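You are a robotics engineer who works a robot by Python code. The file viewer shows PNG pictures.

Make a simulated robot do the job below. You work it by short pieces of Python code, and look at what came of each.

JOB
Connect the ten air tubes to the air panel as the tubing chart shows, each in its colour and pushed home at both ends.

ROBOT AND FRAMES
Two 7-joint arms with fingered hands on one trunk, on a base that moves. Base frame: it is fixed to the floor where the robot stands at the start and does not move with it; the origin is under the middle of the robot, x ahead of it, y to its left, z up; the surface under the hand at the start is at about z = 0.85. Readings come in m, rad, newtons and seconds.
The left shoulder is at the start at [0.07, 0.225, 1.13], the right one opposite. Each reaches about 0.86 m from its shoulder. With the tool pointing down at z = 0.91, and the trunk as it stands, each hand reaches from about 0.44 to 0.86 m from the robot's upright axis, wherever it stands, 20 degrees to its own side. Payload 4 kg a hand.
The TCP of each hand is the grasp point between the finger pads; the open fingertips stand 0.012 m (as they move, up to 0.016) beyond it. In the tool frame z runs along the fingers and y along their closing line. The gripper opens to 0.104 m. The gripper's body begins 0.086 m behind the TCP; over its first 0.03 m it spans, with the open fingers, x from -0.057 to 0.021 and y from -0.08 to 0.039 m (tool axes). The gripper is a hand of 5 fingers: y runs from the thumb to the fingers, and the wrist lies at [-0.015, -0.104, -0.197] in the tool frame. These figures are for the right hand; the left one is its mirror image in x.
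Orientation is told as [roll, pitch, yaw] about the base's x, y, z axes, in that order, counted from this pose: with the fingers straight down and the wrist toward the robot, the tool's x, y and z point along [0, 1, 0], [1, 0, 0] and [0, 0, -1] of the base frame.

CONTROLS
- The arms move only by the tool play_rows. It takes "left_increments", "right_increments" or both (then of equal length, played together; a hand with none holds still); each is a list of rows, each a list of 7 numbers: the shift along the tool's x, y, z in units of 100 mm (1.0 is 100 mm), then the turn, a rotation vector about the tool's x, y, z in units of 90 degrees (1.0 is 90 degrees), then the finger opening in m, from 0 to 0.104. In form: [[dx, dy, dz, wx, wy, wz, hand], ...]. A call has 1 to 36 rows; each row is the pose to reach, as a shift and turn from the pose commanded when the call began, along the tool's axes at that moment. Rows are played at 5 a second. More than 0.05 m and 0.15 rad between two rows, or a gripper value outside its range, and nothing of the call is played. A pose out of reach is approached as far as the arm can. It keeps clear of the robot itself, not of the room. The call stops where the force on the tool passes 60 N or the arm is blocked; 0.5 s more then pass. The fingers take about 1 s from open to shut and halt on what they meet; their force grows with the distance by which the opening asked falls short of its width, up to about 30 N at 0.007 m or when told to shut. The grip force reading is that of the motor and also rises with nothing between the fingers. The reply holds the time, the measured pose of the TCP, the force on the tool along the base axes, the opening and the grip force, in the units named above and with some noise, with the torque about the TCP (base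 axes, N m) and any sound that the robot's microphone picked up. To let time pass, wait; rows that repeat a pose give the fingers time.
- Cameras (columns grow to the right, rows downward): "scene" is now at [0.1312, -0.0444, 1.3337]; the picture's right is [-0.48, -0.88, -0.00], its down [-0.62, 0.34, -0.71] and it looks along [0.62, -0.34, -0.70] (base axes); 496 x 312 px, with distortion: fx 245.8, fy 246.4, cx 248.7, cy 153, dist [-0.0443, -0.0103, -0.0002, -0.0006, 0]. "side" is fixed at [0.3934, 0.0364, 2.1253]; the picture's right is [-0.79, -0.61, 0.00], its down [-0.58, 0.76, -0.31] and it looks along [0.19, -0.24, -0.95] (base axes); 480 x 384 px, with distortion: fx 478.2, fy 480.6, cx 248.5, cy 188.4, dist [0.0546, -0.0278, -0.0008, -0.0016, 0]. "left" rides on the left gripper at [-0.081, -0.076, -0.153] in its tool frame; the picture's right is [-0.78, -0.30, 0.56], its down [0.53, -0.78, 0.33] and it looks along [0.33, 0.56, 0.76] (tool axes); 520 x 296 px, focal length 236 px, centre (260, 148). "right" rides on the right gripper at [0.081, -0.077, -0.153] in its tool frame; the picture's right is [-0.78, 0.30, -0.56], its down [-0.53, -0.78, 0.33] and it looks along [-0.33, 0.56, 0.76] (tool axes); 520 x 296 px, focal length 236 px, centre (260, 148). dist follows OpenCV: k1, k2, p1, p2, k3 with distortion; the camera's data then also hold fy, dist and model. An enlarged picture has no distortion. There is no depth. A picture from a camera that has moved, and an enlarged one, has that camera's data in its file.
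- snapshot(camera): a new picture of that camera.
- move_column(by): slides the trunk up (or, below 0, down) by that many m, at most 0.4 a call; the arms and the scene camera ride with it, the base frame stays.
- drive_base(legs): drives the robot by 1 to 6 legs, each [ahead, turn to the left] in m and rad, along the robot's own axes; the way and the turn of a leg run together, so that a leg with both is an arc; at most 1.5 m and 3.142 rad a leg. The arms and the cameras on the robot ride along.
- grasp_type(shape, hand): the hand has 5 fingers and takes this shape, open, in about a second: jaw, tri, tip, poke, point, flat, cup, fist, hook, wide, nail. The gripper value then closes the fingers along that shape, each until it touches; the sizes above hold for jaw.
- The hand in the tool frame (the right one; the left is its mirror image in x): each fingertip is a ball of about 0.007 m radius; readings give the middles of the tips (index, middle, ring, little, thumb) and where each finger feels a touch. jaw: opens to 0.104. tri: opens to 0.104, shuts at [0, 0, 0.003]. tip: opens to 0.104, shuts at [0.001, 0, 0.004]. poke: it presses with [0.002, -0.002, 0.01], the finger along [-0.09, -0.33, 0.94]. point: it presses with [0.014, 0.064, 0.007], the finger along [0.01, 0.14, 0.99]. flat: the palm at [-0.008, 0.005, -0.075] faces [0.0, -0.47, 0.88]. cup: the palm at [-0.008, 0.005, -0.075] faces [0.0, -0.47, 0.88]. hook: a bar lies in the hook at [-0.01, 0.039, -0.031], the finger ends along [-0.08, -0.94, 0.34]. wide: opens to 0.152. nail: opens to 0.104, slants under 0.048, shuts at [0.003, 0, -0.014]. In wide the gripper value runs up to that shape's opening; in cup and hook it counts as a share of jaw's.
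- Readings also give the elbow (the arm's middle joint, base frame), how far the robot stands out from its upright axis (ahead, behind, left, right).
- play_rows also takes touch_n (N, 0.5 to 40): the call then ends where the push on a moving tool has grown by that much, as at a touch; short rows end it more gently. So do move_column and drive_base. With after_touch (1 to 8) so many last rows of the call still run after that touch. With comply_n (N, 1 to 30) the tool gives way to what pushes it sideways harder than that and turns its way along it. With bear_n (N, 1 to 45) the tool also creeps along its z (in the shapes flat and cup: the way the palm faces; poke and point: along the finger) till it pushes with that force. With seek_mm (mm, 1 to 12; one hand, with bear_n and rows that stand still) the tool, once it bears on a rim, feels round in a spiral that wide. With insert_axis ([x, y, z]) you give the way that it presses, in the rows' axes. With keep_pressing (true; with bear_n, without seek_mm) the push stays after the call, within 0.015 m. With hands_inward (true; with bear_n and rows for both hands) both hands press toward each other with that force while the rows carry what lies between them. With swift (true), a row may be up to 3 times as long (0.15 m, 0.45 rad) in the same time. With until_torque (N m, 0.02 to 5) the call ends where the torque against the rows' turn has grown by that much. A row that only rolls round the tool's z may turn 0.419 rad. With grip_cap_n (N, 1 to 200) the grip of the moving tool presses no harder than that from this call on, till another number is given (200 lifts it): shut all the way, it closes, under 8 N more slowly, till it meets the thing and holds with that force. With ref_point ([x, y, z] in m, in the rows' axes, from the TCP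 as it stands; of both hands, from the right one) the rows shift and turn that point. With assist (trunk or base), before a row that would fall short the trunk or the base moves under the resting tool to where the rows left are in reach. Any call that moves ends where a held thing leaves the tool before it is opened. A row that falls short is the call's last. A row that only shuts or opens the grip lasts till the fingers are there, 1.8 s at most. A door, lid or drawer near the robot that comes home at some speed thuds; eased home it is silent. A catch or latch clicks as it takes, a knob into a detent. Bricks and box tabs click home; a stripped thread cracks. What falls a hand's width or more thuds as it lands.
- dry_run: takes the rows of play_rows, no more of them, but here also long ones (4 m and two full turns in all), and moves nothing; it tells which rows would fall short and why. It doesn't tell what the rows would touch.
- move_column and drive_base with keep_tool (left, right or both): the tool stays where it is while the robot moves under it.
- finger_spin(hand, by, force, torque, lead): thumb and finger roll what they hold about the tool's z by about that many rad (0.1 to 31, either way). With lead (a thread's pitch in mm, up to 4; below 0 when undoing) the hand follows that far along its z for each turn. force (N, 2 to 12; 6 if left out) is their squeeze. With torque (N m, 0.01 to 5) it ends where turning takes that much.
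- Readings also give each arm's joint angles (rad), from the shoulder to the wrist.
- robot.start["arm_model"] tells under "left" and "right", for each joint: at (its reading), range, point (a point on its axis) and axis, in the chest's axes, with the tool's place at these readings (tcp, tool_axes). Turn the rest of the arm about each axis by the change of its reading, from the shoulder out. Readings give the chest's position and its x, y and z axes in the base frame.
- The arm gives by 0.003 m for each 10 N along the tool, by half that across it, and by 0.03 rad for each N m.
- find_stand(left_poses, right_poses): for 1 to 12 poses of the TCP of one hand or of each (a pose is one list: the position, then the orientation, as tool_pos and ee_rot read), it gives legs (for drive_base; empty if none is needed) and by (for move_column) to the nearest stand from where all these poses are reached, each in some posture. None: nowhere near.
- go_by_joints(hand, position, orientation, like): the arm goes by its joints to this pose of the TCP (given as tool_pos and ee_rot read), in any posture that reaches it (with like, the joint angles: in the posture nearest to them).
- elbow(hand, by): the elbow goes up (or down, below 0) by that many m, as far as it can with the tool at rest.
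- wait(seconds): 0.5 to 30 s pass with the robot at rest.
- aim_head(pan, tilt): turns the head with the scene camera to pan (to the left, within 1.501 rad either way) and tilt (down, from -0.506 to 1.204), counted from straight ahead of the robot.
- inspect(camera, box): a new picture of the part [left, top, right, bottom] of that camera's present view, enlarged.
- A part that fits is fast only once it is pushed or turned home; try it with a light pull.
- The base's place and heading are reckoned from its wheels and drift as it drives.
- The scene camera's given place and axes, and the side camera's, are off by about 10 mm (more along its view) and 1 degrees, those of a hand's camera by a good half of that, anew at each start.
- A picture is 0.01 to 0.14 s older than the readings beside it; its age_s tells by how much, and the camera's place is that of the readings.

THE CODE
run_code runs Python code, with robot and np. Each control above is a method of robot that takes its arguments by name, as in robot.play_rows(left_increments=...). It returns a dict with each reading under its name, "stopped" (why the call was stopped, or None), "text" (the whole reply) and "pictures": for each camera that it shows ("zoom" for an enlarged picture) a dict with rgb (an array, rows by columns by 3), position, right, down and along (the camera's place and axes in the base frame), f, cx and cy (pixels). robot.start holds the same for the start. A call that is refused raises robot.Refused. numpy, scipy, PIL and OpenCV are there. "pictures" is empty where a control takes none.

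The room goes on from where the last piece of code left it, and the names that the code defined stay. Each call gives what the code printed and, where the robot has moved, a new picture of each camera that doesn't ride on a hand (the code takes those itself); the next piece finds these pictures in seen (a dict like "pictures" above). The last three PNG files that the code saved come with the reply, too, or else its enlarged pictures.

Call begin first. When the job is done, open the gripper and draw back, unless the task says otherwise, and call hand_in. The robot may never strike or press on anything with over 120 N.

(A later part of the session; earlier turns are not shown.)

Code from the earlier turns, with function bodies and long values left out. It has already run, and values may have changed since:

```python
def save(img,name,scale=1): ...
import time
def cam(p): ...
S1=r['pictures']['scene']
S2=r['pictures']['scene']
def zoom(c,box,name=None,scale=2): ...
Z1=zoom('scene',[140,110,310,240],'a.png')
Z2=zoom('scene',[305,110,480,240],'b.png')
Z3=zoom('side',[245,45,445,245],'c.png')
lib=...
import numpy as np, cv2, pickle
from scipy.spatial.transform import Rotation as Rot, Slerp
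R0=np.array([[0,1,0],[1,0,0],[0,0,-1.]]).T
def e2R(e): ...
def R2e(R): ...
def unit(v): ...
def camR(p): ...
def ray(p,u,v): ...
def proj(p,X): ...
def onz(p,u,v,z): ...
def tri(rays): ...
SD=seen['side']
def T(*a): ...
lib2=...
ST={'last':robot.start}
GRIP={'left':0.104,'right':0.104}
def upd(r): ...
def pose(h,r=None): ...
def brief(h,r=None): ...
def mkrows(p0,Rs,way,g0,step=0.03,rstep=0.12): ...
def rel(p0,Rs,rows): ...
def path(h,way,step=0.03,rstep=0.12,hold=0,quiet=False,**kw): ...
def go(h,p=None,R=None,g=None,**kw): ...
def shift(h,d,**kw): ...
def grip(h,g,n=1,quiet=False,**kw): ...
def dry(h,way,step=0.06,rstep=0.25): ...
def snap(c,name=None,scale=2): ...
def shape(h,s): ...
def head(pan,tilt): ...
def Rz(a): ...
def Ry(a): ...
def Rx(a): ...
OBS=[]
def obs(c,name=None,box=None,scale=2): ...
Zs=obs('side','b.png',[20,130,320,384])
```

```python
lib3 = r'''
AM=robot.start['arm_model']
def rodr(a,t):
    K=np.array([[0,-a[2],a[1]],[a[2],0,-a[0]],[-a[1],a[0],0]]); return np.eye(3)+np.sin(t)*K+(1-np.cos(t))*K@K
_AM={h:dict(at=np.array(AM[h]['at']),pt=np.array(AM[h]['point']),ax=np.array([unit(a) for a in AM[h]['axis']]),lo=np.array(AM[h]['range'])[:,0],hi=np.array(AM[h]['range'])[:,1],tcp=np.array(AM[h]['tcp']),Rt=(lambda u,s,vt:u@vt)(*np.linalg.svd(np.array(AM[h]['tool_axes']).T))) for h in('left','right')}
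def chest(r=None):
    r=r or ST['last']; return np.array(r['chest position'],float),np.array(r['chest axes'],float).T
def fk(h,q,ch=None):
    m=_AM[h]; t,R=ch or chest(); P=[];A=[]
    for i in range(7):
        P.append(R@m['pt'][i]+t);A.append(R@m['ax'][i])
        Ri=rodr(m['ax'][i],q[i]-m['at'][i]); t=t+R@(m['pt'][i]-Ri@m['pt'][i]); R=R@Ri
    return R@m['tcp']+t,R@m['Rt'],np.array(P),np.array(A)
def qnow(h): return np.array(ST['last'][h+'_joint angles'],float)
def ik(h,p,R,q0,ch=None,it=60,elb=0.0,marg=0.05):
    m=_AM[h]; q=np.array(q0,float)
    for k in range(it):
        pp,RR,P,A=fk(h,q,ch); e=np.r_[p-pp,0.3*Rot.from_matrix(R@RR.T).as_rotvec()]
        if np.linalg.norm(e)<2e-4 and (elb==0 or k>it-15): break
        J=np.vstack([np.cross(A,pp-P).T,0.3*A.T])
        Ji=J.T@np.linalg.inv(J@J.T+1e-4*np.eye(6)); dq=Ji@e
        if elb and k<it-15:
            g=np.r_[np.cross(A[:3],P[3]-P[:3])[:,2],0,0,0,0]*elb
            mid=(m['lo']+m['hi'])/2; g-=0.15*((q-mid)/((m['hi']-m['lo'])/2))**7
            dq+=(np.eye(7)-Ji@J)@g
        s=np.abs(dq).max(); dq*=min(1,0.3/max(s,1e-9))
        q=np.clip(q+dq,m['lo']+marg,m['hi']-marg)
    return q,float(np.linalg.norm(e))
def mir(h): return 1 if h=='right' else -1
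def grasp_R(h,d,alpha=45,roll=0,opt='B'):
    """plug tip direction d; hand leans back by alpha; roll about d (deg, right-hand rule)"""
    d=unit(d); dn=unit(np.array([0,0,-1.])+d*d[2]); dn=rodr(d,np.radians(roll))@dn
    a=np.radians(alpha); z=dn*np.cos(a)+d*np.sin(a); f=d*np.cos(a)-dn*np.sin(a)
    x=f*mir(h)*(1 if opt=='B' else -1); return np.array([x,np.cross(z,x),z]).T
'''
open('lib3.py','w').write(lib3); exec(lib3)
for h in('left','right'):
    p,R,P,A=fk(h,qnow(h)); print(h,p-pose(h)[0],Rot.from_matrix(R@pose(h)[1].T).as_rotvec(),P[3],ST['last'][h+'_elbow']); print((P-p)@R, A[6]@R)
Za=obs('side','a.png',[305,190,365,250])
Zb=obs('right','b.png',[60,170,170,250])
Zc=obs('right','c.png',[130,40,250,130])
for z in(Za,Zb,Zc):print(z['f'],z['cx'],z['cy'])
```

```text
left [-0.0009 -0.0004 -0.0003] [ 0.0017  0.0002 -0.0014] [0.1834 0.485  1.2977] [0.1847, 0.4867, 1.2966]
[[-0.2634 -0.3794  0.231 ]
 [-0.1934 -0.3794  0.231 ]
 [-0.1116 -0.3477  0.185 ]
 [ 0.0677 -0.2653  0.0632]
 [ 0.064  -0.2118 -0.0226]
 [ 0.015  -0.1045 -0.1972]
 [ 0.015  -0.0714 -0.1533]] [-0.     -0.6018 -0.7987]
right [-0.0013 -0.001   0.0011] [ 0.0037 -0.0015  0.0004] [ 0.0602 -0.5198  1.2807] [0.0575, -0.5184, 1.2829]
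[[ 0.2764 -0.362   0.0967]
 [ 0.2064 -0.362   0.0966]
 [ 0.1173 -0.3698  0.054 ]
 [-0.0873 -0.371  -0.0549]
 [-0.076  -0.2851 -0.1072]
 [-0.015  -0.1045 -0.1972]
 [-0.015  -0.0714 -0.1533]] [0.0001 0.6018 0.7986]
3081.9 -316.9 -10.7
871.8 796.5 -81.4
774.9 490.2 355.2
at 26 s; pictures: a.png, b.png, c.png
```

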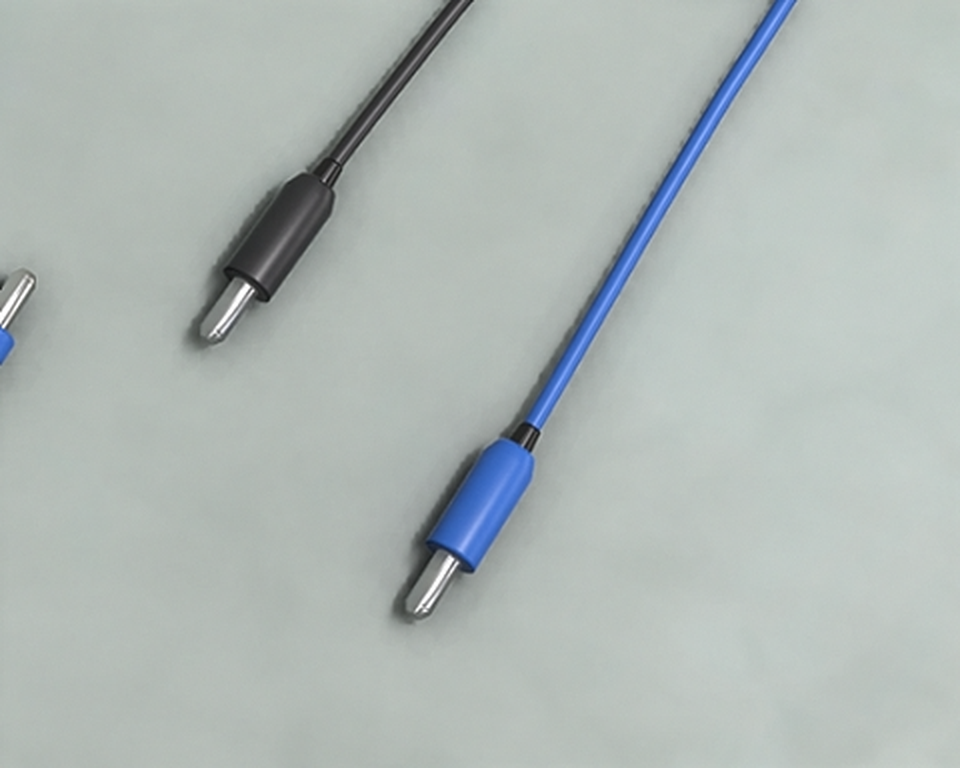

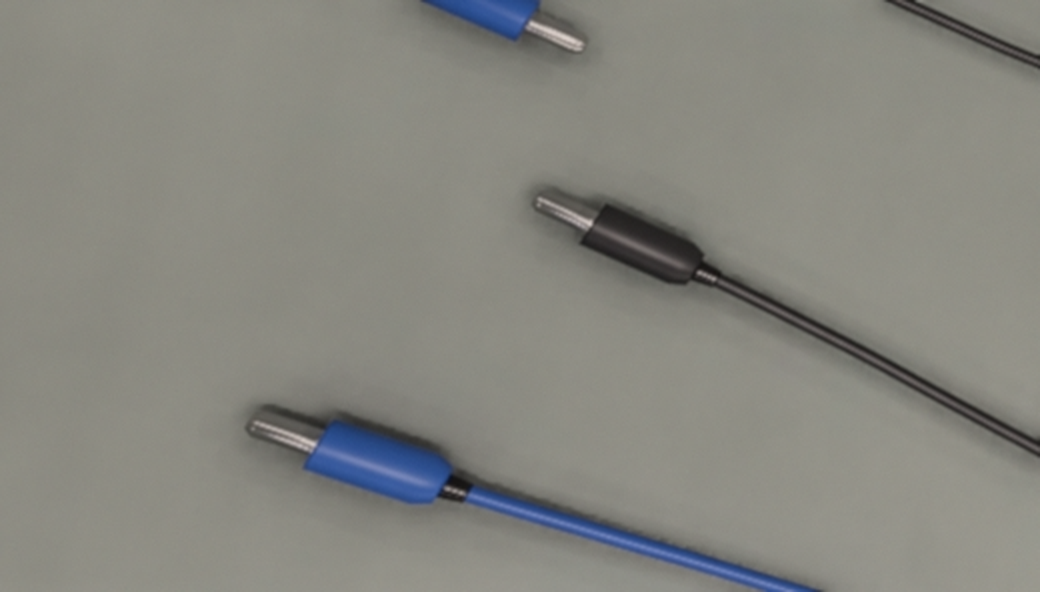

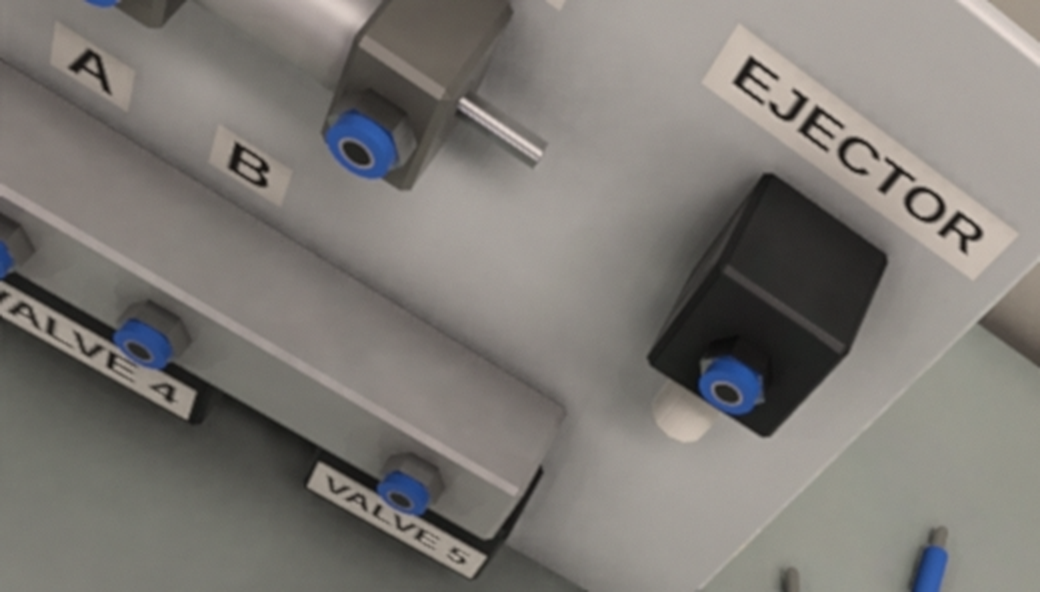

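```python
lib4 = r'''
ENV=dict(yaw=np.radians(3.6),o=np.array([0.610,-0.08,0.0]))
def toP(X):
    c,s=np.cos(ENV['yaw']),np.sin(ENV['yaw']); D=np.atleast_2d(X)-ENV['o']
    return np.c_[c*D[:,0]+s*D[:,1],-s*D[:,0]+c*D[:,1],D[:,2]]
def sdbox(X,lo,hi):
    lo,hi=np.array(lo),np.array(hi); q=np.abs(X-(lo+hi)/2)-(hi-lo)/2
    return np.linalg.norm(np.maximum(q,0),axis=1)+np.minimum(q.max(1),0)
BOX={'plate':([0.045,-0.355,0.8],[0.065,0.355,1.178]),'upper':([0.0,-0.335,1.005],[0.05,0.335,1.10]),'lower':([0.0,-0.28,0.87],[0.05,0.28,0.955]),
     'foot':([0.05,-0.355,0.8],[0.115,0.355,0.86]),'wall':([0.29,-3,0],[1,3,3]),'table':([-0.425,-3,0.80],[1,3,0.85]),
     'chartbase':([-0.38,-0.10,0.8],[-0.165,0.35,0.856]),'stand2':([-0.05,0.53,0.8],[0.2,1.0,1.17])}
CH=dict(b=np.array([-0.375,0.85]),t=np.array([-0.205,1.128]),y=(-0.10,0.35))
def sdall(X):
    Y=toP(X); o={k:sdbox(Y,*v) for k,v in BOX.items()}
    u=CH['t']-CH['b'];L=np.linalg.norm(u);u=u/L; D=Y[:,[0,2]]-CH['b']
    o['chart']=sdbox(np.c_[D@u,Y[:,1],D@np.array([u[1],-u[0]])],[0,CH['y'][0],-0.005],[L,CH['y'][1],0.012])
    o['strut']=sdbox(Y,[-0.30,CH['y'][0]+0.03,0.8],[-0.19,CH['y'][1]-0.03,1.0])
    return o
HS=np.array([[0,0.02,-0.02,.010],[0,-0.022,-0.02,.012],[0.003,0.03,-0.045,.012],[0.003,-0.035,-0.045,.016],[0.004,0.025,-0.075,.016],[0.005,-0.04,-0.075,.022],
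 [-0.01,0.015,-0.045,.02],[-0.028,0.012,-0.052,.02],[-0.042,0.008,-0.06,.018],[-0.04,0.015,-0.085,.02],[-0.015,0.015,-0.09,.025],
 [-0.005,-0.02,-0.11,.032],[-0.03,-0.02,-0.11,.032],[-0.015,-0.05,-0.13,.04],[-0.015,-0.0714,-0.1533,.045],[-0.015,-0.1045,-0.197,.055],
 [0.085,-0.082,-0.16,.032],[0.045,-0.078,-0.16,.02]])
def spheres(h,q,ch=None):
    p,R,P,A=fk(h,q,ch); H=HS.copy(); H[:,0]*=mir(h)
    S=[np.c_[p+H[:,:3]@R.T,H[:,3]]]
    for t in np.linspace(0.15,1,7): S.append([[*(P[5]+(P[3]-P[5])*t),0.05+0.015*t]])
    for t in np.linspace(0.2,0.8,4): S.append([[*(P[3]+(P[1]-P[3])*t),0.065]])
    return np.vstack(S)
def clear(h,q,ch=None,skip=0):
    S=spheres(h,q,ch)[skip:]; o=sdall(S[:,:3]); best=[]
    for k,d in o.items():
        d=d-S[:,3]; i=int(d.argmin()); best.append((round(float(d[i]),3),k,i+skip))
    return sorted(best)
def sim(h,way,q=None,ch=None,start=None,verbose=True,skip=0,elb=0.0):
    q=qnow(h) if q is None else q; p0,Rs=start or fk(h,q,ch)[:2]; worst=(9,); out=[]
    for w in way:
        rows=mkrows(p0,Rs,[w],0,0.03,0.12); wc=(9,); we=0
        for p,R,g in rows:
            q,e=ik(h,p,R,q,ch,it=25,elb=elb); wc=min(wc,clear(h,q,ch,skip)[0]); we=max(we,e)
        p0,Rs=rows[-1][:2]; out.append((we,wc,q))
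        if verbose: print('  err %.4f'%we,wc,np.round(q,2),'elbow',fk(h,q,ch)[2][3].round(2))
    return out
def bluemask(rgb):
    a=rgb.astype(float); return (a[...,2]-0.5*(a[...,0]+a[...,1]))/(a.sum(2)/3+15)
def find_hole(p,uv,maxd=1e9,dbg=None):
    b=cv2.GaussianBlur(bluemask(p['rgb']),(0,0),1.0); m=(b>0.42).astype(np.uint8)
    cs,hi=cv2.findContours(m,cv2.RETR_CCOMP,cv2.CHAIN_APPROX_NONE); best=None
    if hi is None: return None
    for c,hh in zip(cs,hi[0]):
        if hh[3]<0 or len(c)<12: continue
        A=cv2.contourArea(c); Ap=cv2.contourArea(cs[hh[3]])
        if A<25 or not 0.06<A/Ap<0.45: continue
        (x,y),(a1,a2),an=cv2.fitEllipse(c)
        if abs(np.pi*a1*a2/4/A-1)>0.12: continue
        d=np.hypot(x-uv[0],y-uv[1])
        if d<maxd and (best is None or d<best[0]): best=(d,x,y,a1,a2)
    return None if best is None else np.array(best[1:])
'''
open('lib4.py','w').write(lib4); exec(lib4)
NAMES=['P','1A','1B','2A','2B','3A','3B','4A','4B','5','SUP','LR','LF','SR','SF','PR','PF','CR','CF','EJ']
px1={'P':(357,531),'1A':(513,533),'1B':(607,534),'2A':(717,537),'2B':(811,538),'3A':(920,540),'SUP':(213,309),'LR':(390,311),'LF':(537,313),'SR':(670,315),'SF':(817,317),'PR':(949,319)}
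px2={'3B':(105,519),'4A':(300,522),'4B':(389,524),'5':(548,526),'PF':(273,314),'CR':(399,315),'CF':(539,317),'EJ':(765,319)}
px2['3A']=(105,519);px2['3B']=(194,520)
pxs={'P':(411,623),'1A':(470,541),'1B':(503,491),'2A':(543,437),'2B':(576,391),'3A':(614,337),'3B':(646,293),'4A':(682,243),'4B':(712,201),'5':(766,125),'SUP':(333,686),'LR':(401,590),'LF':(455,511),'SR':(504,443),'SF':(554,372),'PR':(600,310),'PF':(648,241),'CR':(693,182),'CF':(738,118),'EJ':(808,18)}
PORT={}
for n in NAMES:
    a=(Z1,*np.array(px1[n])/2) if n in px1 else (Z2,*np.array(px2[n])/2)
    PORT[n],e=T(a,(Zs,*np.array(pxs[n])/2)); print(n,PORT[n],e,toP(PORT[n])[0], find_hole(a[0],a[1:],8), a[1:])
```

```text
P [0.5922 0.1756 0.9229] [0.01, 0.01] [-0.0017  0.2563  0.9229] [177.8606 265.3935   6.8576   7.9394] (np.float64(178.5), np.float64(265.5))
1A [0.598  0.0973 0.9221] [0.0073, 0.0073] [-0.0008  0.1777  0.9221] [256.1575 266.7883   6.4931   7.9488] (np.float64(256.5), np.float64(266.5))
1B [0.6034 0.05   0.9201] [0.0061, 0.0061] [0.0016 0.1301 0.9201] [302.932  267.3716   6.6024   7.8971] (np.float64(303.5), np.float64(267.0))
2A [ 0.606  -0.0052  0.9205] [0.0041, 0.0041] [0.0007 0.0749 0.9205] [358.1575 268.2117   6.4931   7.9488] (np.float64(358.5), np.float64(268.5))
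2B [ 0.6084 -0.0522  0.9218] [0.0028, 0.0028] [0.0002 0.0278 0.9218] [405.     269.       6.3476   8.2437] (np.float64(405.5), np.float64(269.0))
3A [ 0.6119 -0.1073  0.9222] [0.0021, 0.0021] [ 0.0002 -0.0273  0.9222] [460.595  269.9792   6.1392   8.6559] (np.float64(460.0), np.float64(270.0))
3B [ 0.6131 -0.1533  0.9269] [0.0011, 0.0011] [-0.0015 -0.0733  0.9269] [ 97.46   261.5751   6.8302   7.3749] (np.float64(97.0), np.float64(260.0))
4A [ 0.6151 -0.2071  0.929 ] [0.0004, 0.0004] [-0.0029 -0.1271  0.929 ] [150.0932 262.4559   6.3607   8.0084] (np.float64(150.0), np.float64(261.0))
4B [ 0.617  -0.2524  0.9303] [0.0011, 0.0011] [-0.0038 -0.1725  0.9303] [195.1699 263.0939   6.1845   8.0455] (np.float64(194.5), np.float64(262.0))
5 [ 0.6215 -0.3347  0.9323] [0.0007, 0.0007] [-0.0045 -0.2549  0.9323] [275.7801 264.5055   6.532    8.6949] (np.float64(274.0), np.float64(263.0))
SUP [0.5824 0.2243 1.0646] [0.0106, 0.0106] [-0.0084  0.3054  1.0646] [106.3948 153.9984   8.0171   9.8181] (np.float64(106.5), np.float64(154.5))
LR [0.5897 0.1464 1.0629] [0.0081, 0.0081] [-0.0061  0.2272  1.0629] [195.091  155.1423   8.0993  10.2364] (np.float64(195.0), np.float64(155.5))
LF [0.5965 0.081  1.0611] [0.0065, 0.0065] [-0.0033  0.1615  1.0611] [268.2307 156.188    8.1125   9.6108] (np.float64(268.5), np.float64(156.5))
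SR [0.6006 0.0215 1.0609] [0.005, 0.005] [-0.003   0.1019  1.0609] [334.5839 157.1532   8.3231   9.4609] (np.float64(335.0), np.float64(157.5))
SF [ 0.6052 -0.0431  1.0608] [0.0024, 0.0024] [-0.0024  0.0372  1.0608] [407.9677 158.1205   8.1365  10.0627] (np.float64(408.5), np.float64(158.5))
PR [ 0.6073 -0.101   1.0621] [0.0009, 0.0009] [-0.004  -0.0208  1.0621] [474.8614 159.2473   8.6851  10.0621] (np.float64(474.5), np.float64(159.5))
PF [ 0.6115 -0.1659  1.0627] [0.0007, 0.0007] [-0.0039 -0.0858  1.0627] [136.4459 156.8661   7.7326   9.4632] (np.float64(136.5), np.float64(157.0))
CR [ 0.6124 -0.223   1.0654] [0.001, 0.001] [-0.0065 -0.1428  1.0654] [199.8874 157.82     7.593   10.1256] (np.float64(199.5), np.float64(157.5))
CF [ 0.6159 -0.2858  1.0664] [0.0021, 0.0021] [-0.0071 -0.2058  1.0664] [270.287  159.088    6.7494   9.5753] (np.float64(269.5), np.float64(158.5))
EJ [ 0.6216 -0.3863  1.0684] [0.0032, 0.0032] [-0.0076 -0.3065  1.0684] [383.1625 160.2802   7.1789  10.7064] (np.float64(382.5), np.float64(159.5))
at 26 s; pictures: none, as the robot has not moved
```

```python
r=upd(robot.move_column(by=0.17)); brief('right'); print(chest())
dP=np.array([np.cos(ENV['yaw']),np.sin(ENV['yaw']),0])
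def azd(a): return np.array([np.cos(np.radians(a)),np.sin(np.radians(a)),0])
CALR=[([0.42,-0.43,1.25],grasp_R('right',azd(60),10)),
      ([0.45,-0.40,1.15],grasp_R('right',azd(35),30)),
      ([0.50,-0.38,1.08],grasp_R('right',azd(20),45,20)),
      ([0.52,-0.32,1.02],grasp_R('right',azd(4),45,45)),
      ([0.52,-0.2,1.12],grasp_R('right',azd(4),50,45)),
      ([0.52,-0.05,1.12],grasp_R('right',azd(4),45,60)),
      ]
o=sim('right',CALR)
print(grasp_R('right',azd(0),45,45), grasp_R('right',azd(0),45,45)@[0,.6,.8])
```

```text
t=29.1 right p=[ 0.4324 -0.4313  1.3953] e=[-0.002  0.002  0.   ] F=[ 0.1 -0.2 -0.6] gap=0.0204 gf=0.1 stop=None
(array([0.0005, 0.0004, 1.2992]), array([[ 1.    ,  0.    ,  0.0003],
       [ 0.    ,  1.    ,  0.0001],
       [-0.0003, -0.0001,  1.    ]]))
  err 0.0000 (0.249, 'plate', 0) [ 0.79  1.81 -0.4   2.16  1.48 -1.33  1.08] elbow [ 0.03 -0.55  1.36]
  err 0.0001 (0.18, 'upper', 0) [ 0.75  1.78 -0.78  2.38  0.9  -1.1   2.03] elbow [ 0.04 -0.55  1.35]
  err 0.0000 (0.126, 'upper', 0) [ 0.69  1.57 -0.92  2.23  0.74 -1.    2.55] elbow [ 0.09 -0.55  1.29]
  err 0.0000 (0.107, 'upper', 1) [ 0.64  1.34 -0.94  2.13  0.8  -1.01  2.94] elbow [ 0.13 -0.54  1.23]
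  err 0.0053 (0.017, 'chart', 8) [ 0.62  0.76 -0.54  2.33  0.61 -1.8   2.95] elbow [ 0.23 -0.44  1.11]
  err 0.0002 (-0.008, 'chart', 9) [ 0.6   0.25 -0.56  2.21  0.43 -1.91  2.95] elbow [ 0.27 -0.3   1.04]
[[ 0.7071  0.      0.7071]
 [-0.5    -0.7071  0.5   ]
 [ 0.5    -0.7071 -0.5   ]] [ 0.5657 -0.0243 -0.8243]
at 29 s; pictures: scene, side
```

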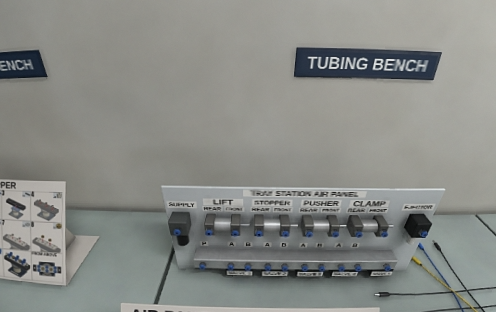

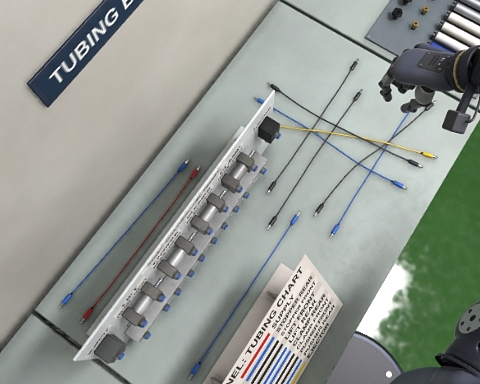

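```python
for h in('right','left'):
    p,R,P,A=fk(h,np.zeros(7),(np.zeros(3),np.eye(3))); print(h);print(np.c_[P,A]);print(p,R)
lib5 = r'''
_Z={h:fk(h,np.zeros(7),(np.zeros(3),np.eye(3))) for h in('left','right')}
def wrap(a): return (a+np.pi)%(2*np.pi)-np.pi
def ang(ax,u,v):
    u=u-ax*(ax@u);v=v-ax*(ax@v); return np.arctan2(ax@np.cross(u,v),u@v)
def dec3(a1,a2,a3,R):
    v=R@a3; n=np.cross(a1,a2); c=a1@a2
    al=(c*(a2@a3)-a1@v)/(c*c-1); be=(c*(a1@v)-a2@a3)/(c*c-1)
    g2=(1-al*al-be*be-2*al*be*c)/(n@n); out=[]
    for s in(1,-1):
        z=al*a1+be*a2+s*np.sqrt(max(g2,0))*n
        t2=ang(a2,a3,z);t1=ang(a1,z,v); Rr=(rodr(a1,t1)@rodr(a2,t2)).T@R
        out.append((t1,t2,ang(a3,a2,Rr@a2)))
    return out
def allik(h,p,R,ch=None,psis=np.arange(-150,151,15),marg=0.06):
    t,C=ch or chest(); p=C.T@(np.asarray(p)-t);R=C.T@R; p0,Rt,P,A=_Z[h]; m=_AM[h]
    S,E,W=P[1],P[3],P[5]; Rw=R@Rt.T; Wd=p+Rw@(W-p0); D=np.linalg.norm(Wd-S)
    qs=np.linspace(m['lo'][3],m['hi'][3],40)
    if '_d' not in m: m['_d']=np.array([np.linalg.norm(E+rodr(A[3],x)@(W-E)-S) for x in qs])
    d=m['_d']; i0=int(d.argmax())
    if D>d[i0] or D<d[-1]: return []
    q4=np.interp(-D,-d[i0:],qs[i0:]); R4=rodr(A[3],q4); w=unit(E+R4@(W-E)-S); n=unit(Wd-S)
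    e=unit((E-S)-w*(w@(E-S))); up=unit(np.array([0,0,1.])-n*n[2]); out=[]
    for psi in psis:
        e2=rodr(n,np.radians(psi)*mir(h))@up
        Rs=np.array([n,e2,np.cross(n,e2)]).T@np.array([w,e,np.cross(w,e)])
        for a in dec3(A[0],A[1],A[2],Rs):
            if not all(m['lo'][i]+marg<a[i]<m['hi'][i]-marg for i in range(3)): continue
            for b in dec3(A[4],A[5],A[6],(Rs@R4).T@Rw):
                q=np.array([*a,q4,*b]); mg=min((q-m['lo']).min(),(m['hi']-q).min())
                if mg>marg: out.append((psi,q,mg))
    return out
def feas(h,p,R,ch=None,minclear=0.02,skip=14):
    return [(psi,q,mg,c) for psi,q,mg in allik(h,p,R,ch) for c in [clear(h,q,ch,skip)[0]] if c[0]>minclear]
def fs(sol):
    o=''
    for sg,nm in((-1,'N'),(1,'P')):
        ps=[s[0] for s in sol if s[1][5]*sg>0]
        o+=f"{nm}[{min(ps):4d},{max(ps):4d}]#{len(ps):<2d}" if ps else ' '*15
    return o
'''
open('lib5.py','w').write(lib5); exec(lib5)
s=allik('right',*pose('right'))
for a in s: print(a[0],a[1].round(2),round(a[2],2),(fk('right',a[1])[0]-pose('right')[0]).round(4),fk('right',a[1])[2][3].round(2))
```

```text
right
[[ 0.0698 -0.1548  0.0001  0.     -1.      0.0002]
 [ 0.0698 -0.2248  0.0001 -1.      0.     -0.0001]
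 [ 0.0698 -0.2249 -0.0989  0.0001 -0.0002 -1.    ]
 [ 0.0898 -0.2249 -0.3298 -0.     -1.      0.0002]
 [ 0.0698 -0.2249 -0.429   0.0001 -0.0002 -1.    ]
 [ 0.0699 -0.2249 -0.6398 -0.     -1.      0.0002]
 [ 0.0699 -0.2249 -0.6948  0.0001 -0.0001 -1.    ]]
[ 0.0346 -0.2099 -0.8603] [[-0.      0.7987 -0.6018]
 [ 1.     -0.0001 -0.0002]
 [-0.0002 -0.6018 -0.7987]]
left
[[ 0.0698  0.1552  0.      0.     -1.      0.0002]
 [ 0.0698  0.2252 -0.      1.      0.      0.0001]
 [ 0.0698  0.2252 -0.0991 -0.0001  0.0002  1.    ]
 [ 0.0899  0.2252 -0.3301 -0.0001 -1.      0.0002]
 [ 0.0699  0.2252 -0.4293 -0.0002  0.0002  1.    ]
 [ 0.07    0.2251 -0.64    0.     -1.      0.0002]
 [ 0.07    0.2251 -0.695  -0.0002  0.0002  1.    ]]
[ 0.0347  0.2101 -0.8604] [[ 0.0001  0.7988 -0.6016]
 [ 1.     -0.0002 -0.0001]
 [-0.0002 -0.6016 -0.7988]]
-75 [ 2.23 -0.29  1.34  1.71 -1.62 -1.8  -1.44] 0.11 [ 0.0001 -0.0001  0.0002] [ 0.32 -0.15  1.5 ]
-75 [ 2.23 -0.29  1.34  1.71  1.52  1.8   1.71] 0.11 [ 0.0001 -0.0001  0.0001] [ 0.32 -0.15  1.5 ]
-60 [ 2.43 -0.31  1.58  1.71 -1.78 -1.59 -1.41] 0.09 [ 0.     -0.0001  0.0002] [ 0.28 -0.14  1.54]
-60 [ 2.43 -0.31  1.58  1.71  1.36  1.59  1.73] 0.09 [ 0.0001 -0.0001  0.0001] [ 0.28 -0.14  1.54]
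-45 [ 2.63 -0.28  1.82  1.71 -1.95 -1.4  -1.35] 0.12 [ 0.     -0.0001  0.0002] [ 0.23 -0.15  1.58]
-45 [ 2.63 -0.28  1.82  1.71  1.19  1.4   1.79] 0.12 [ 0.     -0.0001  0.0001] [ 0.23 -0.15  1.58]
-30 [ 2.81 -0.22  2.04  1.71 -2.14 -1.22 -1.25] 0.15 [ 0.     -0.0001  0.0002] [ 0.18 -0.17  1.61]
-30 [ 2.81 -0.22  2.04  1.71  1.    1.22  1.89] 0.15 [ 0.     -0.0001  0.0001] [ 0.18 -0.17  1.61]
60 [ 0.28  2.42 -0.08  1.71  2.39 -1.04  0.04] 0.15 [ 0.     -0.      0.0001] [ 0.02 -0.44  1.54]
75 [ 0.28  2.23  0.1   1.71  2.17 -1.2   0.19] 0.34 [ 0.     -0.      0.0001] [ 0.03 -0.48  1.5 ]
90 [ 0.2   2.04  0.35  1.71  1.97 -1.38  0.29] 0.53 [ 0.     -0.      0.0001] [ 0.06 -0.52  1.46]
90 [ 0.2   2.04  0.35  1.71 -1.17  1.38 -2.85] 0.15 [ 0.0001 -0.0001  0.0001] [ 0.06 -0.52  1.46]
105 [-0.07  1.88  0.78  1.71  1.8  -1.57  0.35] 0.44 [ 0.     -0.      0.0001] [ 0.09 -0.53  1.41]
105 [-0.07  1.88  0.78  1.71 -1.34  1.57 -2.79] 0.21 [ 0.0001 -0.0001  0.0001] [ 0.09 -0.53  1.41]
120 [ 2.38  1.34 -1.52  1.71  1.64 -1.77  0.38] 0.24 [-0.     -0.0001  0.    ] [ 0.14 -0.54  1.37]
120 [ 2.38  1.34 -1.52  1.71 -1.5   1.77 -2.76] 0.23 [ 0.0001 -0.0001 -0.    ] [ 0.14 -0.54  1.37]
120 [-0.76  1.8   1.62  1.71  1.64 -1.77  0.38] 0.24 [ 0.0001 -0.      0.0001] [ 0.14 -0.54  1.37]
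120 [-0.76  1.8   1.62  1.71 -1.5   1.77 -2.76] 0.23 [ 0.0002 -0.0001  0.    ] [ 0.14 -0.54  1.37]
at 29 s; pictures: none, as the robot has not moved
```

```python
t0=time.time()
for zc in (1.30,1.42):
  ch=(np.array([0,0,zc]),np.eye(3))
  for h in('right',):
    for opt,al,ro in [('B',45,0),('B',45,25),('B',45,45),('B',55,0),('B',55,30),('A',35,0),('A',35,-30),('A',45,-30)]:
        print(zc,h,opt,al,ro)
        for ns in (('P','2A','4A','5'),('SUP','SR','CR','EJ')):
            print('    ',' | '.join(n+' '+fs(feas(h,PORT[n]-dP*0.018,grasp_R(h,dP,al,ro,opt),ch)) for n in ns))
print(time.time()-t0)
```

```text
1.3 right B 45 0
     P                                | 2A                                | 4A                                | 5                               
     SUP                                | SR                                | CR                                | EJ N[  75, 150]#6 P[  45,  90]#4 
1.3 right B 45 25
     P                                | 2A                                | 4A                                | 5 N[  60, 150]#5 P[  60, 105]#4 
     SUP                                | SR N[  30,  90]#5 P[  30,  90]#5  | CR N[  60, 135]#3 P[  60, 120]#5  | EJ N[ -45, 150]#8 P[  30, 135]#8 
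1.3 right B 45 45
     P                                | 2A                                | 4A                                | 5 N[ -60, 150]#7 P[  60, 150]#7 
     SUP N[  75, 105]#3 P[  75, 105]#3  | SR N[  30, 105]#6 P[  30, 105]#6  | CR N[  45, 150]#5 P[  45, 150]#8  | EJ N[ -60, 150]#9 P[ -60, 150]#11
1.3 right B 55 0
     P                                | 2A                                | 4A                                | 5                               
     SUP                                | SR                                | CR                                | EJ N[  45, 150]#6 P[  45,  60]#2 
1.3 right B 55 30
     P                                | 2A                                | 4A                                | 5 N[  60, 150]#5                
     SUP                                | SR                                | CR                                | EJ N[ -45, 150]#8 P[ -45, 135]#9 
1.3 right A 35 0
     P                                | 2A                                | 4A N[ -45, 150]#7 P[ -45, 150]#8  | 5 N[ -45, 150]#7 P[ -75, 150]#10
     SUP                                | SR                                | CR N[  60, 150]#7 P[ -45, 150]#9  | EJ N[  30, 150]#7 P[ -75, 150]#13
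1.3 right A 35 -30
     P                                | 2A                                | 4A N[  60, 105]#4 P[  60, 105]#4  | 5 N[ -45, 150]#8 P[ -45, 150]#8 
     SUP                                | SR                                | CR N[  60, 150]#7 P[  60, 150]#7  | EJ N[ -60, 150]#10P[ -60, 150]#11
1.3 right A 45 -30
     P                                | 2A                                | 4A                                | 5 N[ -45, 150]#8 P[ -45, 150]#8 
     SUP                                | SR                                | CR N[  45, 150]#8 P[  45, 150]#8  | EJ N[ -60, 150]#10P[ -60, 150]#11
1.42 right B 45 0
     P                                | 2A                                | 4A                                | 5                               
     SUP                                | SR                                | CR                                | EJ N[-150, 150]#6 P[-150,  60]#2 
1.42 right B 45 25
     P                                | 2A                                | 4A                                | 5 N[  45, 150]#6 P[  45,  45]#1 
     SUP                                | SR N[  45, 105]#5 P[  45, 105]#5  | CR N[  60, 150]#5 P[  60,  90]#3  | EJ N[-150, 150]#7 P[ -45, 120]#6 
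1.42 right B 45 45
     P                                | 2A                                | 4A                                | 5 N[-150, 150]#10P[ -75, 150]#8 
     SUP N[ 105, 120]#2 P[ 105, 120]#2  | SR N[  45, 105]#5 P[  45, 120]#6  | CR N[  60, 150]#5 P[  60, 135]#6  | EJ N[-150, 150]#12P[-120, 150]#9 
1.42 right B 55 0
     P                                | 2A                                | 4A                                | 5                               
     SUP                                | SR                                | CR                                | EJ N[-150, 150]#6 P[-150, 150]#3 
1.42 right B 55 30
     P                                | 2A                                | 4A                                | 5 N[  45, 150]#7                
     SUP                                | SR                                | CR                                | EJ N[-150, 150]#7 P[  75,  75]#1 
1.42 right A 35 0
     P                                | 2A                                | 4A N[ -45, 150]#7 P[ -60, 150]#10 | 5 N[-150, 150]#9 P[-150, 150]#12
     SUP                                | SR                                | CR N[-150, 150]#8 P[-150, 150]#9  | EJ N[-150, 150]#8 P[-150, 150]#13
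1.42 right A 35 -30
     P                                | 2A                                | 4A N[  45,  90]#4 P[  60,  90]#3  | 5 N[ -60, 150]#10P[ -60, 150]#10
     SUP                                | SR                                | CR N[  60, 150]#7 P[  60, 150]#7  | EJ N[-150, 150]#12P[-120, 150]#11
1.42 right A 45 -30
     P                                | 2A                                | 4A                                | 5 N[-150, 150]#11P[ -75, 150]#10
     SUP                                | SR                                | CR N[  60, 150]#7 P[  60, 150]#7  | EJ N[-150, 150]#11P[ -75, 150]#10
2.749082565307617
at 29 s; pictures: none, as the robot has not moved
```

```python
lib6 = r'''
MEAS=[]
def inview(p,uv,m=12):
    H,W=p['rgb'].shape[:2]; return m<uv[0]<W-m and m<uv[1]<H-m
def zoomat(c,full,X,half=0.022,name=None,scale=2,uv=None):
    H,W=full['rgb'].shape[:2]; d=(np.asarray(X)-full['position'])@full['along']
    if uv is None: uv=proj(full,X)
    hh=max(half*full['f']/d,H/12); hw=hh*W/H
    hh=min(hh,H/2-1);hw=min(hw,W/2-1)
    u=np.clip(uv[0],hw,W-hw);v=np.clip(uv[1],hh,H-hh)
    return obs(c,name,[int(round(x)) for x in (u-hw,v-hh,u+hw,v+hh)],scale)
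def fix(p): return p
def survey(c,names=None,tol=0.02):
    full=obs(c); got=[]
    for n in names or NAMES:
        X=PORT[n]; f=fix(full); d=(X-f['position'])@f['along']
        if d<0.05: continue
        uv=proj(f,X)
        if not inview(full,uv): continue
        v=unit(X-f['position'])
        if v@dP<0.3: continue
        z=zoomat(c,f,X); zf=fix(z); e=find_hole(z,proj(zf,X),tol*z['f']/d)
        if e is not None:
            MEAS.append(dict(n=n,cam=c,p=cam(z),uv=e[:2],ax=e[2:],view=ST['last']['time'],cos=v@dP)); got.append(n)
    print(c,'found',got); return full
'''
open('lib6.py','w').write(lib6); exec(lib6)
CALR=[([0.42,-0.40,1.25],e2R([0,-0.3,0.0])),
      ([0.42,-0.33,1.22],e2R([0,-0.55,0.3])),
      ([0.47,-0.38,1.10],grasp_R('right',azd(60),20,-10)),
      ([0.47,-0.42,1.02],grasp_R('right',azd(35),35,0)),
      ([0.50,-0.36,1.0],grasp_R('right',azd(25),40,20)),
      ([0.45,-0.40,1.15],grasp_R('right',azd(50),35,-20)),
      ([0.42,-0.40,1.3],e2R([0,-0.3,0.0])),
      ]
o=sim('right',CALR)
if all(e<0.002 and c[0]>0.04 for e,c,q in o):
    for i,w in enumerate(CALR[:-1]):
        r=go('right',*w,hold=2)
        if r['stopped']: break
        f=survey('right'); OBS.append(f)
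        if i in(1,3,4): save(f['rgb'],f'c{i}.png',2)
```

```text
err 0.0001 (0.234, 'chart', 1) [ 0.24  1.02  0.61  2.33  1.16 -1.73  0.38] elbow [ 0.13 -0.51  1.15]
  err 0.0049 (0.161, 'table', 24) [ 0.1   0.68  0.71  2.46  1.2  -1.51  0.06] elbow [ 0.11 -0.44  1.05]
  err 0.0049 (0.128, 'table', 24) [ 0.09  0.53  0.42  2.32  0.54 -1.63  0.63] elbow [ 0.11 -0.4   1.02]
  err 0.0000 (0.115, 'table', 24) [-0.03  0.26  0.54  2.21  0.34 -1.43  0.84] elbow [ 0.08 -0.32  0.98]
  err 0.0000 (0.078, 'table', 24) [ 0.13  0.11  0.45  2.13  0.22 -1.64  1.12] elbow [ 0.13 -0.27  0.98]
  err 0.0000 (0.083, 'table', 24) [-0.01  0.4   0.67  2.44  0.61 -1.45  0.65] elbow [ 0.08 -0.36  1.  ]
  err 0.0000 (0.134, 'table', 24) [ 0.47  1.15  0.49  2.25  1.26 -1.78  0.45] elbow [ 0.14 -0.53  1.19]
at 29 s; pictures: none, as the robot has not moved
```

```python
CALR=[([0.52,-0.50,1.30],e2R([0,-0.15,0.1])),
      ([0.55,-0.42,1.25],e2R([0,-0.25,0.0])),
      ([0.53,-0.46,1.10],grasp_R('right',azd(70),15,0)),
      ([0.52,-0.44,1.00],grasp_R('right',azd(45),30,10)),
      ([0.53,-0.36,0.98],grasp_R('right',azd(25),35,25)),
      ([0.52,-0.36,1.12],grasp_R('right',azd(35),30,25)),
      ([0.55,-0.15,1.24],grasp_R('right',azd(70),10,0)),
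      ]
o=sim('right',CALR)
if all(e<0.002 and c[0]>0.04 for e,c,q in o):
    for i,w in enumerate(CALR):
        r=go('right',*w,hold=2); print(qnow('right'),clear('right',qnow('right'))[0])
        if r['stopped']: break
        f=survey('right'); OBS.append(f)
        if i in(2,4,6): save(f['rgb'],f'c{i}.png',2)
```

```text
err 0.0000 (0.203, 'plate', 0) [-0.03  1.83  0.33  1.59  1.84 -1.05  0.01] elbow [ 0.09 -0.54  1.39]
  err 0.0000 (0.138, 'plate', 0) [-0.14  1.91  0.26  1.89  1.48 -0.76  0.58] elbow [ 0.11 -0.53  1.41]
  err 0.0000 (0.094, 'upper', 0) [-0.35  1.78  0.15  1.8   1.43 -0.67  0.87] elbow [ 0.11 -0.55  1.36]
  err 0.0000 (0.093, 'upper', 2) [-0.78  1.76  0.28  1.85  0.96 -0.51  1.84] elbow [ 0.13 -0.55  1.33]
  err 0.0002 (0.091, 'upper', 0) [-1.1   1.94  0.53  1.94  0.85 -0.64  2.61] elbow [ 0.19 -0.53  1.34]
  err 0.0000 (0.09, 'upper', 0) [-0.58  1.86  0.46  1.97  1.47 -0.93  1.88] elbow [ 0.14 -0.54  1.38]
  err 0.0023 (0.095, 'upper', 0) [-0.69  2.52  0.9   1.95  1.52 -1.07  1.67] elbow [ 0.26 -0.4   1.5 ]
at 29 s; pictures: none, as the robot has not moved
```

```python
dry('right',CALR)
for i,w in enumerate(CALR):
    r=go('right',*w,hold=2); c=clear('right',qnow('right'))[0]; print(qnow('right'),c)
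    if r['stopped'] or c[0]<0.04: break
    f=survey('right'); OBS.append(f)
    if i in(2,4,6): save(f['rgb'],f'c{i}.png',2)
```

```text
every row is in reach
right fingertips at the last pose, as now bent (base frame): [[0.565, -0.154, 1.237], [0.54, -0.164, 1.286], [0.532, -0.179, 1.291], [0.527, -0.19, 1.296], [0.533, -0.143, 1.238]]
t=30.7 right p=[ 0.5202 -0.4983  1.3009] e=[ 0.001 -0.154  0.101] F=[-0.5  0.9  0. ] gap=0.0204 gf=0.0 stop=None
   right joints allow a turn about the tool's z of: [2.793, -1.745]
[-0.042  1.833  0.332  1.593  1.843 -1.045  0.014] (0.203, 'plate', 0)
right found ['CR', 'CF', 'EJ']
t=32.2 right p=[ 0.5511 -0.4217  1.2486] e=[-0.002 -0.249  0.004] F=[ 0.6 -0.3 -0.7] gap=0.0204 gf=0.0 stop=None
   right joints allow a turn about the tool's z of: [2.793, -3.142]
[-0.154  1.909  0.265  1.881  1.484 -0.752  0.569] (0.137, 'plate', 0)
right found ['5', 'CR', 'CF', 'EJ']
t=34.1 right p=[ 0.5288 -0.4601  1.1003] e=[ 0.263  0.004 -0.35 ] F=[-0.6 -0.5  0.9] gap=0.0204 gf=0.1 stop=None
   right joints allow a turn about the tool's z of: [2.793, -1.571]
[-0.351  1.775  0.154  1.808  1.426 -0.682  0.873] (0.094, 'upper', 0)
right found ['4A', '4B', '5', 'CF', 'EJ']
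t=35.6 right p=[ 0.5189 -0.4397  1.0004] e=[ 0.526  0.177 -0.788] F=[0.1 0.7 0.2] gap=0.0204 gf=0.1 stop=None
   right joints allow a turn about the tool's z of: [2.094, -1.571]
[-0.785  1.761  0.286  1.857  0.953 -0.515  1.852] (0.103, 'upper', 0)
right found ['4B', '5', 'EJ']
t=37.1 right p=[ 0.5306 -0.3599  0.979 ] e=[ 0.61   0.429 -1.139] F=[-0.1  0.2  0. ] gap=0.0205 gf=0.1 stop=None
   right joints allow a turn about the tool's z of: [1.571, -0.698]
[-1.08   1.967  0.501  1.946  0.831 -0.639  2.649] (0.09, 'upper', 0)
right found ['4A', '4B', '5', 'EJ']
t=38.6 right p=[ 0.52   -0.3622  1.1215] e=[ 0.525  0.439 -0.96 ] F=[-1.2  0.   0.6] gap=0.0205 gf=0.0 stop=None
   right joints allow a turn about the tool's z of: [2.269, -0.873]
[-0.527  1.888  0.394  1.967  1.496 -0.897  1.874] (0.096, 'upper', 0)
right found ['PF', 'CR', 'CF', 'EJ']
t=41.1 right p=[ 0.5494 -0.1487  1.24  ] e=[ 0.176  0.    -0.349] F=[-0.6  0.1 -0.3] gap=0.0205 gf=0.1 stop=None
   right joints allow a turn about the tool's z of: [0.524, -2.443]
[-0.764  2.485  0.993  1.948  1.471 -1.147  1.67 ] (0.113, 'plate', 0)
right found []
at 41 s; pictures: scene, side, c2.png, c4.png, c6.png
```

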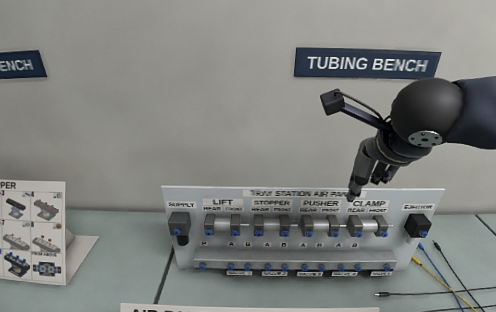

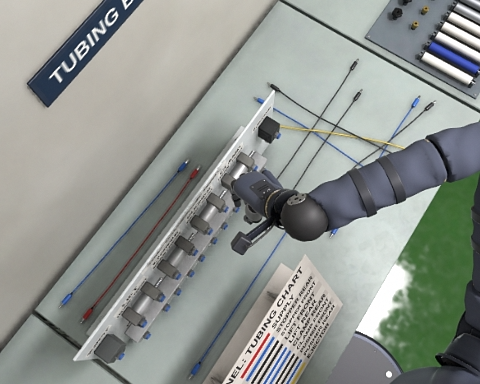

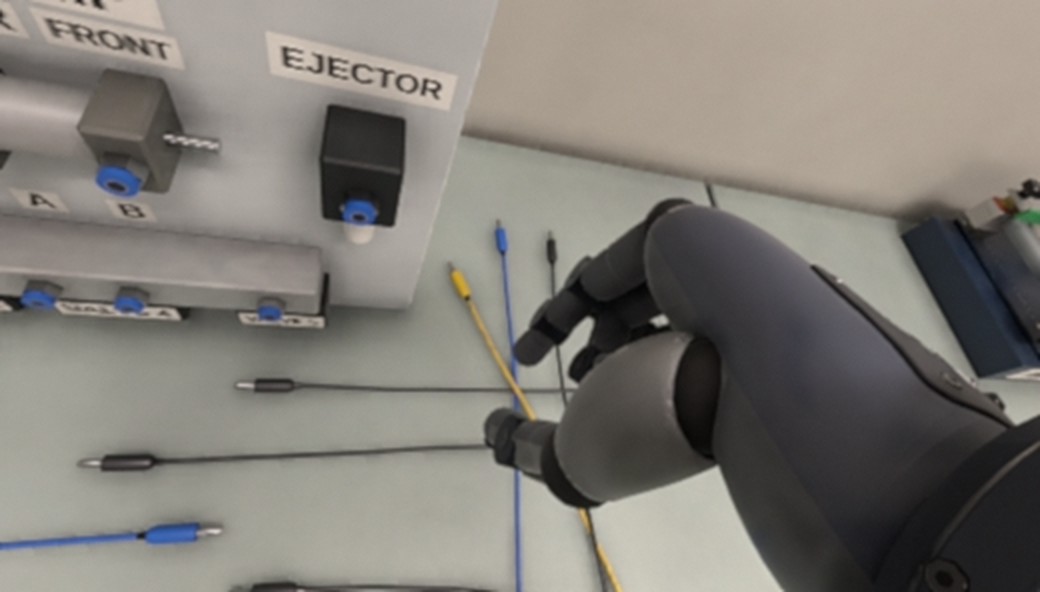

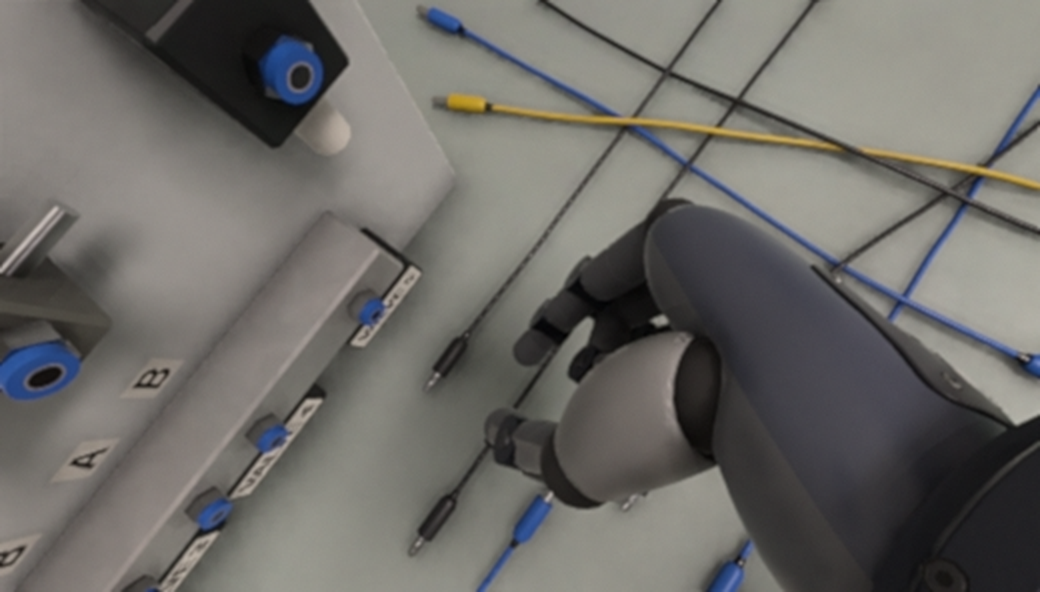

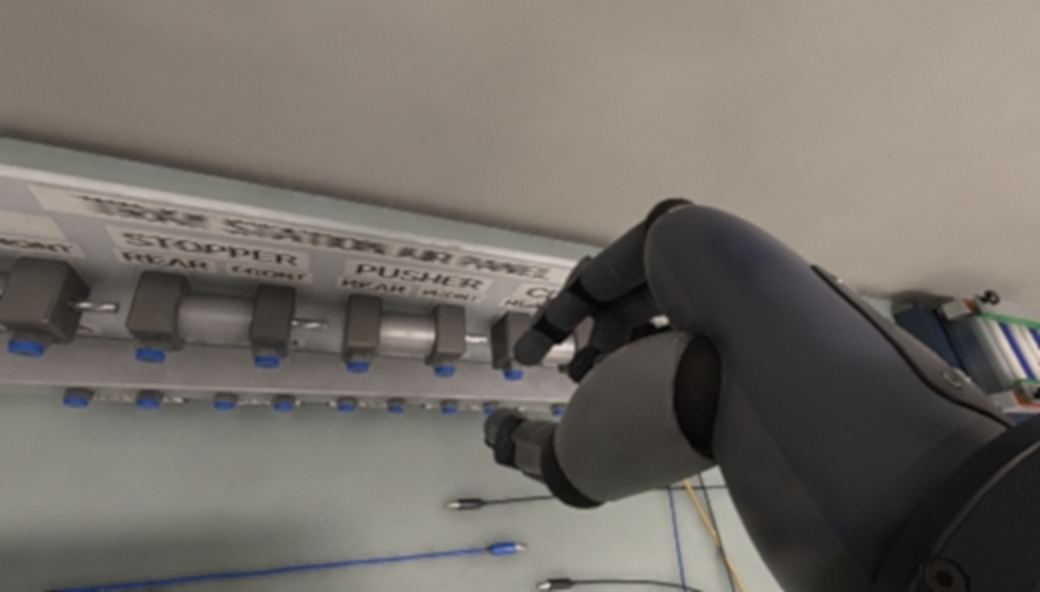

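```python
path('right',[([0.46,-0.3,1.3],e2R([0,0,0.3])),([0.42,-0.5,1.3],e2R([0,0,0.0]))],hold=1)
f=survey('right');OBS.append(f)
for pan,tilt in[(0,0.8),(-0.5,0.95),(0.4,0.6),(-0.2,0.45)]:
    head(pan,tilt); f=survey('scene'); OBS.append(f)
head(-0.1,0.9)
print(qnow('left'),pose('left'))
CALL=[([0.50,0.35,1.35],e2R([0,-0.2,-0.1])),
      ([0.52,0.20,1.30],e2R([0,-0.35,-0.2])),
      ([0.50,0.28,1.22],e2R([0,-0.45,-0.3])),
      ([0.54,0.08,1.24],e2R([0,-0.55,-0.4])),
      ([0.54,-0.05,1.28],e2R([0,-0.3,-0.6])),
      ]
o=sim('left',CALL); dry('left',CALL)
```

```text
t=44.6 right p=[ 0.4214 -0.5003  1.2985] e=[0.002 0.002 0.005] F=[-0.1 -0.3  0.3] gap=0.0205 gf=0.0 stop=None
   right joints allow a turn about the tool's z of: [2.967, -1.745]
right found ['3A', '4A', 'CR', 'CF', 'EJ']
scene found ['P', '1A', '1B', '2A', '2B', '3A', '3B', '4A', '4B', '5', 'SUP', 'LR', 'LF', 'SR', 'SF', 'PR', 'PF', 'CR', 'CF', 'EJ']
scene found ['2A', '2B', '3A', '3B', '4A', '4B', '5', 'SR', 'SF', 'PR', 'PF', 'CF', 'EJ']
scene found ['P', '1A', '1B', '2A', '2B', '3A', '3B', '4A', '4B', '5', 'SUP', 'LR', 'LF', 'SR', 'SF', 'PR', 'PF', 'CR', 'CF']
scene found ['1A', '1B', '2A', '2B', '3A', '3B', '4A', '4B', '5', 'LR', 'LF', 'SR', 'SF', 'PR', 'PF', 'CR', 'CF', 'EJ']
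[ 2.536  0.972 -1.515  1.21  -1.513  1.934 -2.889] (array([0.4498, 0.4187, 1.5308]), array([[-0.001,  1.   , -0.001],
       [ 1.   ,  0.001, -0.001],
       [-0.001, -0.001, -1.   ]]))
  err 0.0000 (0.211, 'stand2', 1) [ 2.23  1.32 -1.58  1.93 -1.62  1.37 -2.6 ] elbow [0.15 0.54 1.36]
  err 0.0000 (0.172, 'plate', 0) [ 2.11  1.11 -1.64  2.2  -1.95  1.16 -2.12] elbow [0.21 0.51 1.38]
  err 0.0000 (0.124, 'chart', 3) [ 1.95  1.52 -1.75  2.32 -2.09  0.78 -2.39] elbow [0.11 0.55 1.31]
  err 0.0000 (0.123, 'plate', 0) [ 1.86  0.88 -1.7   2.26 -2.51  1.   -1.78] elbow [0.29 0.47 1.36]
  err 0.0000 (0.129, 'plate', 0) [ 2.01  0.46 -1.65  1.87 -1.94  0.97 -2.09] elbow [0.35 0.35 1.43]
every row is in reach
left fingertips at the last pose, as now bent (base frame): [[0.553, -0.059, 1.281], [0.531, -0.033, 1.323], [0.535, -0.017, 1.33], [0.539, -0.006, 1.336], [0.527, -0.041, 1.271]]
at 51 s; pictures: scene, side, 181_zoom.png, 182_zoom.png, 183_zoom.png
```

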